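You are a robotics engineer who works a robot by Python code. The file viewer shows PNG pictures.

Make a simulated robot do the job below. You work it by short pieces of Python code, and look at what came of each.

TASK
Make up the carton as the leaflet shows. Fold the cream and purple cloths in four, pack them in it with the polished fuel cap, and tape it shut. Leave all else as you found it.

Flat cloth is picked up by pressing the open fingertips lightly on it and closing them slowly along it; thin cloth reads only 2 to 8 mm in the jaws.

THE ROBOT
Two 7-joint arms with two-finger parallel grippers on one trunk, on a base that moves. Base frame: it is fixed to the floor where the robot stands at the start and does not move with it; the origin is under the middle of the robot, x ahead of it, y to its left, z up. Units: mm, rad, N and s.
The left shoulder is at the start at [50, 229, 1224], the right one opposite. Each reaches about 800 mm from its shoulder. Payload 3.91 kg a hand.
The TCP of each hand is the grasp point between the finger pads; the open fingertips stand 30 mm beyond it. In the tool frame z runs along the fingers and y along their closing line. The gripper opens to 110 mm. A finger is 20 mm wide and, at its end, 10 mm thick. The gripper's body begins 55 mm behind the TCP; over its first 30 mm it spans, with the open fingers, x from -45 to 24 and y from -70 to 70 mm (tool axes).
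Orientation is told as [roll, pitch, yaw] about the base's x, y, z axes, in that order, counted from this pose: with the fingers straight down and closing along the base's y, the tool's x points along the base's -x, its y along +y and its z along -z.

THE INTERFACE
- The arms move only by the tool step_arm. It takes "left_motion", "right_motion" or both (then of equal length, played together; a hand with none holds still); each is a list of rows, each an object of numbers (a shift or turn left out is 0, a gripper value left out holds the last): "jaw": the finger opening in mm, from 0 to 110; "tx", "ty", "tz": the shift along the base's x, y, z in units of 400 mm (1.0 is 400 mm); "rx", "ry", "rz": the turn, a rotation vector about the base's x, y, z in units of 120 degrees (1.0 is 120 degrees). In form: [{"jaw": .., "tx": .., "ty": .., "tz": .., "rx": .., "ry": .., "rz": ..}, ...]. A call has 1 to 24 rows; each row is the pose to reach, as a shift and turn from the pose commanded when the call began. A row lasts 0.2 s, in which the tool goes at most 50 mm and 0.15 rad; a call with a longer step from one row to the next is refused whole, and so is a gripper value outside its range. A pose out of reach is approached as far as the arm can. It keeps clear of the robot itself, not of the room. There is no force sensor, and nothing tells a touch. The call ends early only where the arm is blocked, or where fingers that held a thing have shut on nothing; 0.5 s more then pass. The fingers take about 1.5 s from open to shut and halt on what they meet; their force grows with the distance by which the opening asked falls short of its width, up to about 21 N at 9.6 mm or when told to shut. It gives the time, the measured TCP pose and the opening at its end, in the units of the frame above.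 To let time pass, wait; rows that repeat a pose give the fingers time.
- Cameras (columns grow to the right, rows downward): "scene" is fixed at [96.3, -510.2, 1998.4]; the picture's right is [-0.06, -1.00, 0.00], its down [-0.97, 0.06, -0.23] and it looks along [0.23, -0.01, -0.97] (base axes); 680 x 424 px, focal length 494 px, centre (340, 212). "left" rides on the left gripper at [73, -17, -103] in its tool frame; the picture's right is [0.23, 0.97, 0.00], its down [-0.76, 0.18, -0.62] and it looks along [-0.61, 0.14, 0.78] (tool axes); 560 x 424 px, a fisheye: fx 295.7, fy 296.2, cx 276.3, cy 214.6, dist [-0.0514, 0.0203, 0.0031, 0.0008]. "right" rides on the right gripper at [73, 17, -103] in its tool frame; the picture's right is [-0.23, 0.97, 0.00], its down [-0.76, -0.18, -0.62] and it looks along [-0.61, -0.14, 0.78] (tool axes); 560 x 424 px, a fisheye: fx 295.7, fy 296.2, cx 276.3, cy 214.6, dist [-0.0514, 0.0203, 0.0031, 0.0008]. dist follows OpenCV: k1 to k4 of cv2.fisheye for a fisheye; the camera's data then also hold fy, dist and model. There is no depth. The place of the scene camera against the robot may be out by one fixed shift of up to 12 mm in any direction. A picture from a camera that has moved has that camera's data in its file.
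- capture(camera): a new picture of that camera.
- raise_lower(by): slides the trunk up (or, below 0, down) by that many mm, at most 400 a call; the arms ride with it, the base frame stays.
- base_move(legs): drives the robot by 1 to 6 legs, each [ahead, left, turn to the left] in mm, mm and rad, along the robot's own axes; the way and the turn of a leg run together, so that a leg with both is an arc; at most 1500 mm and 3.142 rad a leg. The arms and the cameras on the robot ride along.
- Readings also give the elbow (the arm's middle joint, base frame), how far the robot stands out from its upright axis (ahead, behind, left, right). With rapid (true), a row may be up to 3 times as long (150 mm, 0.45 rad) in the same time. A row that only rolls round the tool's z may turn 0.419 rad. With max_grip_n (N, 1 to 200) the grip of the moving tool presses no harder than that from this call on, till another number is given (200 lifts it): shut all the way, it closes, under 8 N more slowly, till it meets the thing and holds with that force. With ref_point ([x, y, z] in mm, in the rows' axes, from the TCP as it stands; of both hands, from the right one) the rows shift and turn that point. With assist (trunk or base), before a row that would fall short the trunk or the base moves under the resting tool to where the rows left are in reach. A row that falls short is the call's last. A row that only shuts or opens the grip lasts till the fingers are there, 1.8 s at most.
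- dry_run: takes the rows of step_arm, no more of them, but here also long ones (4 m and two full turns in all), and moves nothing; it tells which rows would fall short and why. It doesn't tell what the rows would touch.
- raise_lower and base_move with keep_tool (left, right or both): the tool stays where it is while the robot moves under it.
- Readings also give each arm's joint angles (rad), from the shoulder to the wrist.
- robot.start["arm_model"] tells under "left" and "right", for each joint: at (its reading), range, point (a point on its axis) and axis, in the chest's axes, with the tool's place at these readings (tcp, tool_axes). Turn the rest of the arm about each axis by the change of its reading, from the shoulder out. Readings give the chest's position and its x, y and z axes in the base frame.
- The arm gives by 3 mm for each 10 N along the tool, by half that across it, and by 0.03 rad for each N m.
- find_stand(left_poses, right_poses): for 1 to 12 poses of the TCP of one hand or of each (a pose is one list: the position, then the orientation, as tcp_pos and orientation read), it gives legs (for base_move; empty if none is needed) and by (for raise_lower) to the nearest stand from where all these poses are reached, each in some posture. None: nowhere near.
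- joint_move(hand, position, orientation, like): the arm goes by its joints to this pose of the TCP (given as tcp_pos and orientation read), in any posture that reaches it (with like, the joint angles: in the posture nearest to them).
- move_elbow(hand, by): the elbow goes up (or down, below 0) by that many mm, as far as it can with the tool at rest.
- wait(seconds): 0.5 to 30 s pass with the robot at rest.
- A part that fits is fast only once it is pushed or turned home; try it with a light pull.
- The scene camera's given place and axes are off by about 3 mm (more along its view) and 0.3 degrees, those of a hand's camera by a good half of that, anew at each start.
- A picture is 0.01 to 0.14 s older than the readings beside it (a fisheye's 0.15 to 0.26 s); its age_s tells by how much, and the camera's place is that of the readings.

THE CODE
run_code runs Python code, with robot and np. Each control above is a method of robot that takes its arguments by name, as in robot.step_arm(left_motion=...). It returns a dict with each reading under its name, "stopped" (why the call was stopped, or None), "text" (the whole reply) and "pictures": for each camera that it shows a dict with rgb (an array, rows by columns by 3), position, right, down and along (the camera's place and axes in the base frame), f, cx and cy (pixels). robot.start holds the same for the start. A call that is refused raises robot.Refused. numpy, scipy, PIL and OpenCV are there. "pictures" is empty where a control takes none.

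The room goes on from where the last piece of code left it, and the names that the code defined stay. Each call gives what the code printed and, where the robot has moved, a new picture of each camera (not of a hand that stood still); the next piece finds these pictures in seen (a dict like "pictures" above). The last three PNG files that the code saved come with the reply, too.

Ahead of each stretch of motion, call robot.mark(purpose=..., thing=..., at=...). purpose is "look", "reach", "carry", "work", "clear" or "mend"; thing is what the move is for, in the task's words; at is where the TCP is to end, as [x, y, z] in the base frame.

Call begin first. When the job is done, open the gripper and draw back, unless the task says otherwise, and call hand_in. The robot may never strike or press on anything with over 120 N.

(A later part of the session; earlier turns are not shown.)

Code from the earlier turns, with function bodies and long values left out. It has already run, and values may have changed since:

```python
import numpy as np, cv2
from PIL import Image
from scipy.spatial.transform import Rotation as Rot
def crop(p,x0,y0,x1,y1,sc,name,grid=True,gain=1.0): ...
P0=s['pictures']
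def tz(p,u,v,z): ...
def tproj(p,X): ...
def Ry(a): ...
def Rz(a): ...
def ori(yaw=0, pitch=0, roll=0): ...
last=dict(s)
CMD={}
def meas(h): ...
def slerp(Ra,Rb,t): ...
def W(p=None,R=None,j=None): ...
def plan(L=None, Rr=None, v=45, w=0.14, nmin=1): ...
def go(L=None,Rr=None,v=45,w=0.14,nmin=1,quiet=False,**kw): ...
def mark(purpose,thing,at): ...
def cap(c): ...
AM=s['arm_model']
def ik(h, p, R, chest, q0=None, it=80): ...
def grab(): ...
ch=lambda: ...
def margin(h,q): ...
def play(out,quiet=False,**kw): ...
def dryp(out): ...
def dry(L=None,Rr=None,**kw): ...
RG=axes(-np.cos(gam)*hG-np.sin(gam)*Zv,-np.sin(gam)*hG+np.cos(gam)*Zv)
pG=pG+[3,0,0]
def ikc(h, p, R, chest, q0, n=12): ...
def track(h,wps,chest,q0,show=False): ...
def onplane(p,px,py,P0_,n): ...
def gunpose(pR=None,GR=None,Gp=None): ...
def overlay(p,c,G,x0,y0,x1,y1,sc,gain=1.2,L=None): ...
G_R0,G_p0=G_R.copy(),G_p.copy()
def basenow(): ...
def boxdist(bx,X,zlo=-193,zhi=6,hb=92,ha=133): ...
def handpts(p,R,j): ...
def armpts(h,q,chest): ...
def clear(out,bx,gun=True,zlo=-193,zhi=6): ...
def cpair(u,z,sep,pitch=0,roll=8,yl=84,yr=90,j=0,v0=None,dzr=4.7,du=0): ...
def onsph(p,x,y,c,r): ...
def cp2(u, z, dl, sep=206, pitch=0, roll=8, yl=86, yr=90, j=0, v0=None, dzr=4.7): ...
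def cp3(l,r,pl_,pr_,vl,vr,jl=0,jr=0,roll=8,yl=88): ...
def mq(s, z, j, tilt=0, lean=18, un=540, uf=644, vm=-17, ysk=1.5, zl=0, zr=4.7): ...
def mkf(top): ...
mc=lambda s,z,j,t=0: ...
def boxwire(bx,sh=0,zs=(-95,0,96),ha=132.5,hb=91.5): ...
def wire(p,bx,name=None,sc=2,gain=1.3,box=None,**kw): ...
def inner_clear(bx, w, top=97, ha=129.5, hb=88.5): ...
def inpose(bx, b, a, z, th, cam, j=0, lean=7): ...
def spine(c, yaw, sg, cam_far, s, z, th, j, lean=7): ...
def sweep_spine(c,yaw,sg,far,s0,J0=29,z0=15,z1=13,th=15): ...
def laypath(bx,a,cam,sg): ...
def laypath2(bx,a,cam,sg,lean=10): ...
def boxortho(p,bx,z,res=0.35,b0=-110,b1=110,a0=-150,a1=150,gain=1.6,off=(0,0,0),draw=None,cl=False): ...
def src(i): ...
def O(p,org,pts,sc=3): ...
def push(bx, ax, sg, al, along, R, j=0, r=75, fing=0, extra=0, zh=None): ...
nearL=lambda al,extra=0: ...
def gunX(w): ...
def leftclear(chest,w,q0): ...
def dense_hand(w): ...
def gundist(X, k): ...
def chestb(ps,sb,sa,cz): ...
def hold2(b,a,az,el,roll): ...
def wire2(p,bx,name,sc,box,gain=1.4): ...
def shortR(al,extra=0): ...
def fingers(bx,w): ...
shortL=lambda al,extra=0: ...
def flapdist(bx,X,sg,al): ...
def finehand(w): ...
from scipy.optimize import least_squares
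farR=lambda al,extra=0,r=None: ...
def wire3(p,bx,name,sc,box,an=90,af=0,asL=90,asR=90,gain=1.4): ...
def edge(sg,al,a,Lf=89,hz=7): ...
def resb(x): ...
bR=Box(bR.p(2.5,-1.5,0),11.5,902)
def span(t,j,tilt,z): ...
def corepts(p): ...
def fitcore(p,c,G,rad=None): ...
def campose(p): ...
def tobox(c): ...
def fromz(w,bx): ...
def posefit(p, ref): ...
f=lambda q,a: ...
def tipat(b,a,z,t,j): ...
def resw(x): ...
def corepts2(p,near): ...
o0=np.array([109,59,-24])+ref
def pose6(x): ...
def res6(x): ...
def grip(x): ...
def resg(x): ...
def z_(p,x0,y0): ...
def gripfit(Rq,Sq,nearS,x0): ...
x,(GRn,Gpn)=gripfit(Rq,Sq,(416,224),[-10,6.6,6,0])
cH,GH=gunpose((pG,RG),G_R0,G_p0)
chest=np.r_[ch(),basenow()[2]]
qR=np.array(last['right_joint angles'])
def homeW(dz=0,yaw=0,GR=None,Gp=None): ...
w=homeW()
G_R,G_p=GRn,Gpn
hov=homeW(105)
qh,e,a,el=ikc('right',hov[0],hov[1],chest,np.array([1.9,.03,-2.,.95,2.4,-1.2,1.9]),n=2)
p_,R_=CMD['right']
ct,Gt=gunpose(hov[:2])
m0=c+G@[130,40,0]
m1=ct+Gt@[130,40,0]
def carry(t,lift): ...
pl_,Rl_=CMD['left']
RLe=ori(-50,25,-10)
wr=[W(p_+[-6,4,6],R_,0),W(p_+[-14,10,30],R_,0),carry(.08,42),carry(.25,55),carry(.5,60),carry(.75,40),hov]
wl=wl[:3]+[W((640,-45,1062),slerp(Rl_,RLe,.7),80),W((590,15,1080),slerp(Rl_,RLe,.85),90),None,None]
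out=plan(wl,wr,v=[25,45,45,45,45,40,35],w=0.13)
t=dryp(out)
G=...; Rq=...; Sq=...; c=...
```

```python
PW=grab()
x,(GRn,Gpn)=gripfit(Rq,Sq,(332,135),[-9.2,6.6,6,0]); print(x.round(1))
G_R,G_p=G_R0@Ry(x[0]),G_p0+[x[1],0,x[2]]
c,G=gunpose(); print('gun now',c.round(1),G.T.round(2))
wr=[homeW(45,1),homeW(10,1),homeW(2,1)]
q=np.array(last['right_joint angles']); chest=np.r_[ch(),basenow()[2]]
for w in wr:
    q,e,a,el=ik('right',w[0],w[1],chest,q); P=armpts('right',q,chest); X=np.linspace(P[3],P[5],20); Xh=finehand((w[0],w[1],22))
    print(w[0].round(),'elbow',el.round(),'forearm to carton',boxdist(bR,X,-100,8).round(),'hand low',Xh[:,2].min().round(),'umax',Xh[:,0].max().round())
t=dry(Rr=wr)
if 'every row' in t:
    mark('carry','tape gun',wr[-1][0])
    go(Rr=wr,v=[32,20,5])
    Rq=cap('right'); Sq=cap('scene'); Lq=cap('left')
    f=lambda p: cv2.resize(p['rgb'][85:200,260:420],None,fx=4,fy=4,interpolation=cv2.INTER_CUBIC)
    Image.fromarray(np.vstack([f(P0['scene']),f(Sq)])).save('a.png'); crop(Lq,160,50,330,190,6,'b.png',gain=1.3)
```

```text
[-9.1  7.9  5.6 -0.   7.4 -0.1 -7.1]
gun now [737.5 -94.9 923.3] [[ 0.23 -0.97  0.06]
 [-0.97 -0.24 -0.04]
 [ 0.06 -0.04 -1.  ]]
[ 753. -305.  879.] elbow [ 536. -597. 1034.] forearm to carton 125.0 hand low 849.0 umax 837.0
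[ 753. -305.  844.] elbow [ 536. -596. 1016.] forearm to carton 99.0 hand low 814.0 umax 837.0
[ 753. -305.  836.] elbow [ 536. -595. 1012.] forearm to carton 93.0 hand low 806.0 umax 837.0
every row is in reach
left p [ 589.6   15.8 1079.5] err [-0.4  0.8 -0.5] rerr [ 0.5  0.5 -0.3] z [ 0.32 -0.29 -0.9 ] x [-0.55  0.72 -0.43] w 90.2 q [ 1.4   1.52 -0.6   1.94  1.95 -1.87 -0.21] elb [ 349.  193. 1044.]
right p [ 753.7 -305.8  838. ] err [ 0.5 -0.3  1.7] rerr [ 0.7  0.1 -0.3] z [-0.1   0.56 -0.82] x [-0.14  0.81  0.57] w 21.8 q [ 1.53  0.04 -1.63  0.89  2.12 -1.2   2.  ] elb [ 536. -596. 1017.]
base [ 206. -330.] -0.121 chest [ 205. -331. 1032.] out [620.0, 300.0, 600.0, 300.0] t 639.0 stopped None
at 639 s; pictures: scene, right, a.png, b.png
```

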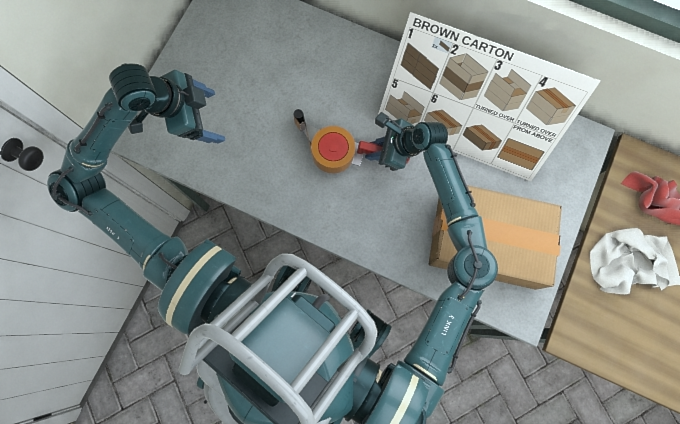

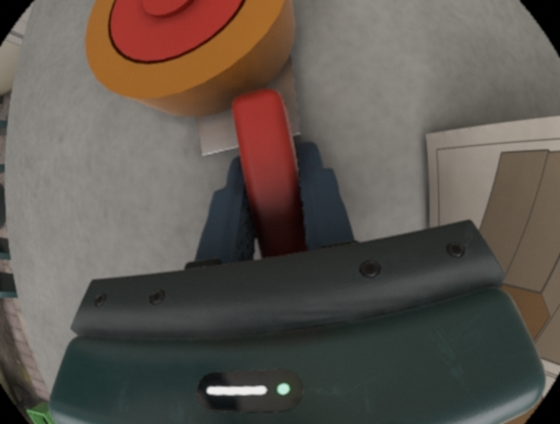

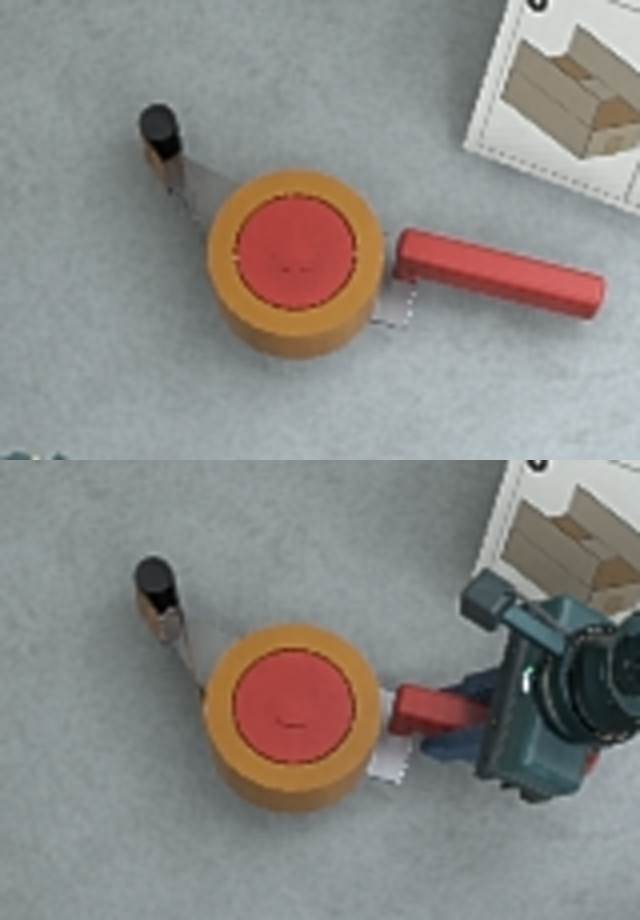

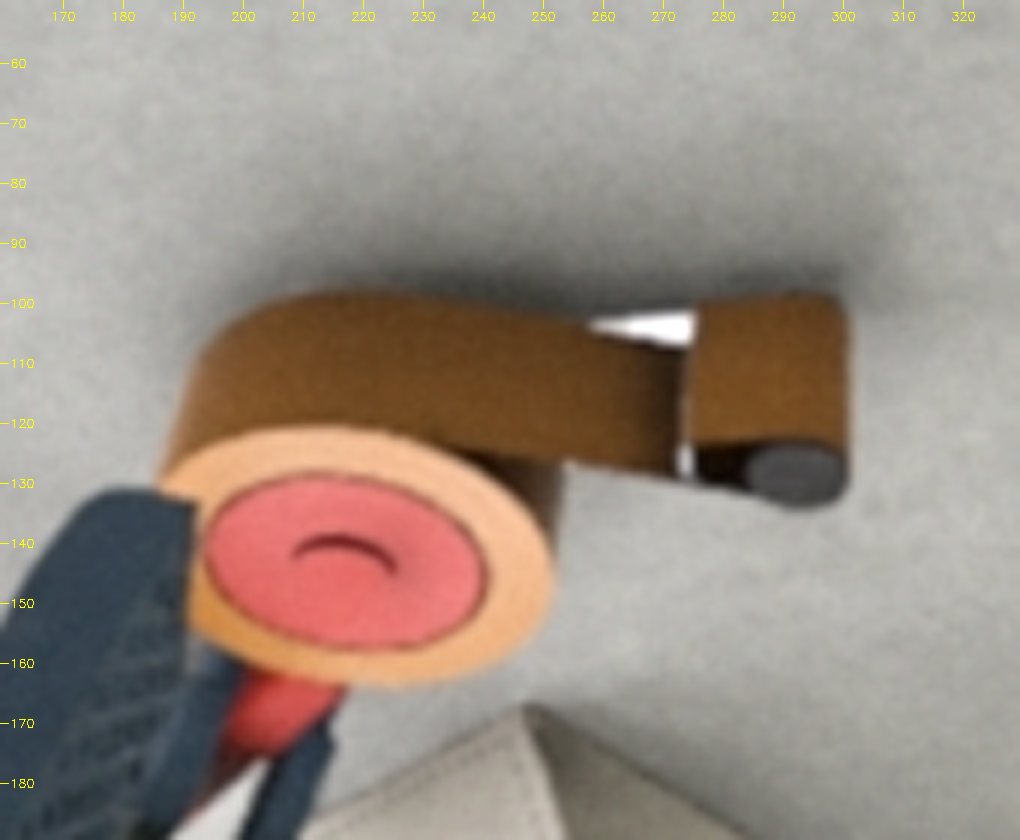

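```python
p_,R_=CMD['right']; Re=ori(0,5,15)
wr=[W(p_-45*R_[:,2]+[0,0,12],R_,60),W((735,-400,985),slerp(R_,Re,.1),70),W((700,-560,1020),slerp(R_,Re,.35),80),W((650,-740,1020),slerp(R_,Re,.7),90),W((585,-905,995),Re,90)]
out=plan(None,wr,v=[25,45,48,48,45]); chest=np.r_[ch(),basenow()[2]]
print([int(boxdist(bR,finehand(w),-100,8)) for w in out['right']],[int(finehand(w)[:,0].max()) for w in out['right']][:8])
print(track('right',wr,chest,np.array(last['right_joint angles']),True)); t=dryp(out)
if 'every row' in t:
    mark('clear','tape gun',wr[-1][0])
    go(Rr=[W(None,None,58)],quiet=True); go(Rr=wr,v=[25,45,48,48,45])
    Rq=cap('right'); Sq=cap('scene')
    q=tproj(Rq,bR.p(0,-131,-30)); print(q); x0=int(np.clip(q[0]-110,0,340)); y0=int(np.clip(q[1]-100,0,224))
    crop(Rq,x0,y0,x0+220,y0+200,5,'a.png',gain=1.6)
    Image.fromarray(np.vstack([cv2.resize(p['rgb'][0:360,200:680],None,fx=2,fy=2,interpolation=cv2.INTER_CUBIC) for p in (P0['scene'],Sq)])).save('b.png')
```

```text
[58, 59, 65, 58, 74, 95, 71, 56, 61, 68, 66, 65, 64, 63, 65, 81, 76, 86] [838, 840, 841, 835, 829, 823, 816, 808]
    [ 1.55  0.1  -1.48  0.92  2.03 -1.34  2.04] 0.5 0.3 elb [ 534. -612. 1028.]
    [ 1.71  0.28 -1.42  1.08  2.08 -1.53  1.98] 0.48 0.0 elb [ 517. -668. 1077.]
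    [ 1.89  0.64 -1.58  1.23  2.19 -1.67  1.47] 0.33 0.3 elb [ 453. -762. 1113.]
    [ 2.12  0.97 -1.88  1.27  2.15 -1.75  0.65] 0.25 0.6 elb [ 362. -828. 1126.]
    [ 2.24  1.22 -2.03  1.12  1.97 -1.79 -0.18] 0.21 0.4 elb [ 293. -861. 1101.]
(0.21, 0.6)
every row is in reach
left p [ 589.6   15.7 1079.2] err [-0.4  0.7 -0.8] rerr [ 0.6  0.6 -0.4] z [ 0.32 -0.29 -0.9 ] x [-0.55  0.72 -0.42] w 90.2 q [ 1.41  1.52 -0.6   1.94  1.95 -1.87 -0.21] elb [ 351.  192. 1042.]
right p [ 584.4 -904.7  994.3] err [-0.6  0.3 -0.7] rerr [-0.2 -0.2 -0.1] z [ 0.09  0.25 -0.96] x [-1.    0.02 -0.09] w 89.9 q [ 1.84  1.25 -1.43  1.13  1.77 -1.92 -0.13] elb [ 303. -864. 1064.]
base [ 206. -330.] -0.121 chest [ 205. -332. 1030.] out [490.0, 300.0, 600.0, 620.0] t 644.2 stopped None
[383.348 160.161]
at 644 s; pictures: scene, right, a.png, b.png
```

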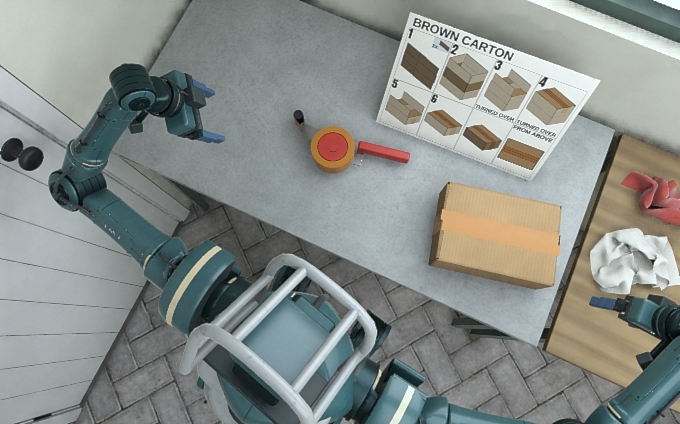

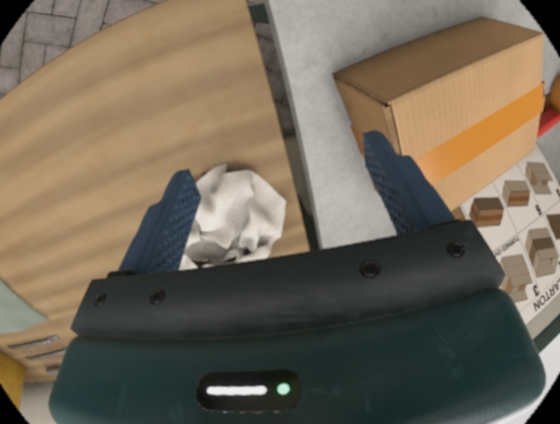

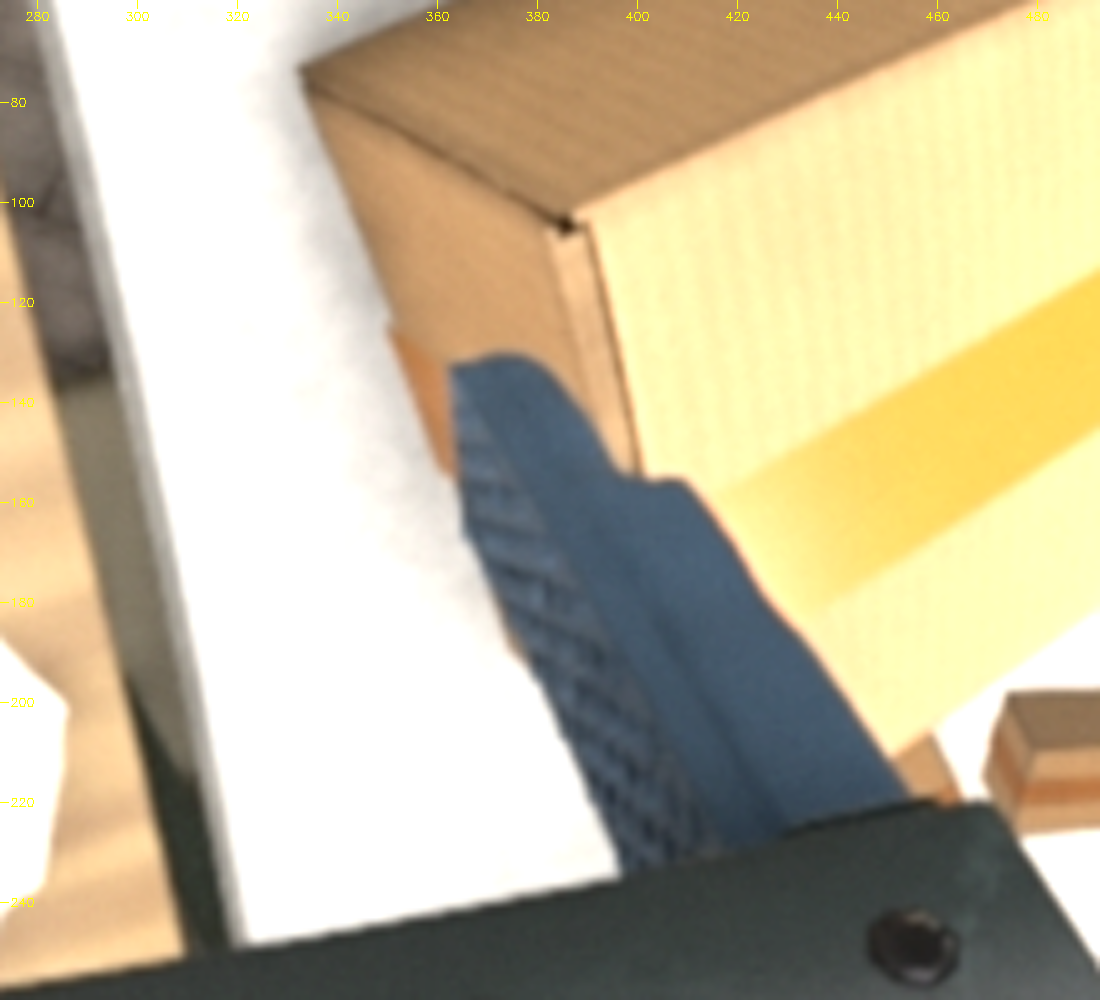

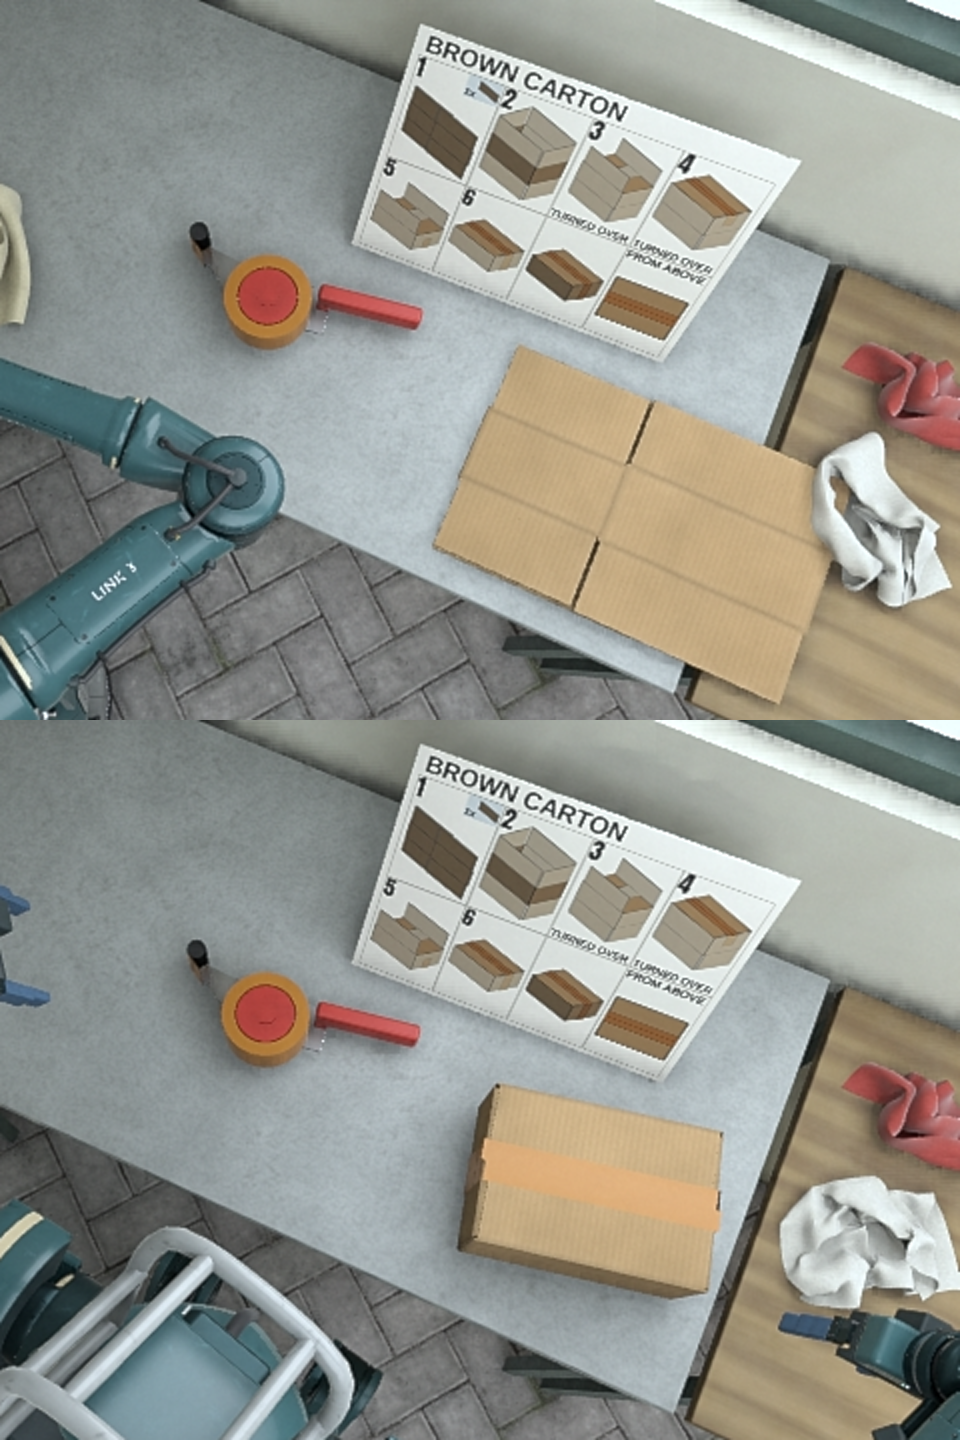

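```python
p_,R_=CMD['right']; w=W(p_+[0,8,0],Rz(22)@R_,110)
t=dry(Rr=[w])
if 'every row' in t:
    mark('look','tape on the carton top',w[0]); go(Rr=[w])
Rq=cap('right'); Sq=cap('scene')
q=tproj(Rq,bR.p(0,-131,-30)); print(q); x0=int(np.clip(q[0]-80,0,400)); y0=int(np.clip(q[1]-80,0,264))
crop(Rq,x0,y0,x0+160,y0+160,6,'a.png',gain=1.2)
def cen(p,box,test,z):
    x0,y0,x1,y1=box; im=p['rgb'][y0:y1,x0:x1].astype(float); m=cv2.morphologyEx(test(im).astype(np.uint8),cv2.MORPH_CLOSE,np.ones((5,5),np.uint8))
    n,lab,stt,c=cv2.connectedComponentsWithStats(m); k=1+np.argmax(stt[1:,4]); return tz(p,c[k][0]+x0,c[k][1]+y0,z)[:2]
white=lambda im:(im.min(-1)>120)&(im[...,2]>0.93*im[...,0])&(im[...,2]<1.05*im[...,0])
red=lambda im:(im[...,0]>1.5*im[...,1])&(im[...,2]>0.8*im[...,1])
for nm,box,ts,z in (('white cloth',(588,210,680,305),white,810),('red cloth',(615,165,680,230),red,810),('gun roll',(310,125,355,170),red,850),('gun handle',(357,135,415,170),red,840)):
    a,b=cen(P0['scene'],box,ts,z),cen(Sq,box,ts,z); print(nm,(b-a).round(),np.linalg.norm(b-a).round())
```

```text
every row is in reach
left p [ 589.7   15.6 1079.2] err [-0.3  0.6 -0.8] rerr [ 0.6  0.6 -0.4] z [ 0.32 -0.29 -0.9 ] x [-0.55  0.72 -0.42] w 90.2 q [ 1.41  1.51 -0.6   1.94  1.95 -1.88 -0.2 ] elb [ 352.  192. 1041.]
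right p [ 584.3 -896.6  994.5] err [-0.7  0.4 -0.5] rerr [-0.1  0.2 -0. ] z [-0.02  0.27 -0.96] x [-0.93 -0.35 -0.08] w 110.0 q [ 1.87  1.18 -1.49  1.06  1.78 -2.01 -0.51] elb [ 322. -857. 1071.]
base [ 206. -330.] -0.121 chest [ 205. -332. 1029.] out [500.0, 300.0, 600.0, 610.0] t 646.0 stopped None
[340.638 206.195]
white cloth [-1. 15.] 15.0
red cloth [-0.  0.] 0.0
gun roll [2. 4.] 4.0
gun handle [2. 3.] 4.0
at 646 s; pictures: scene, right, a.png
```

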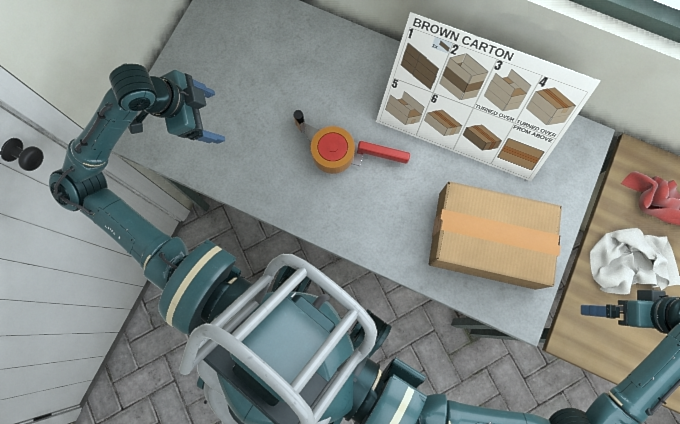

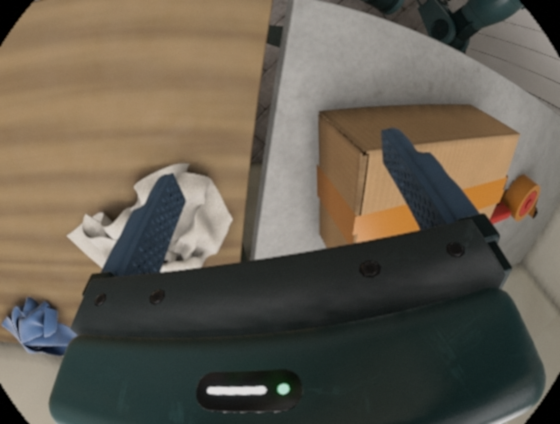

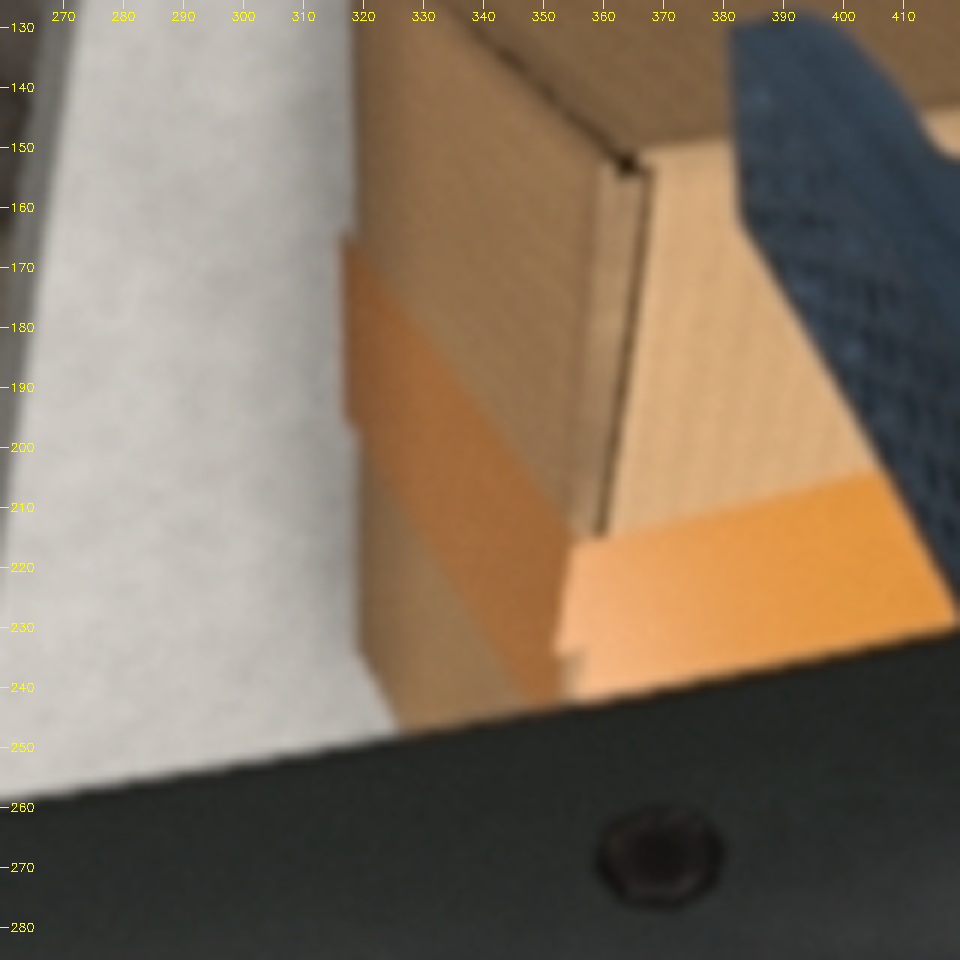

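Request:
hand_in()

```text
Handed in.
```

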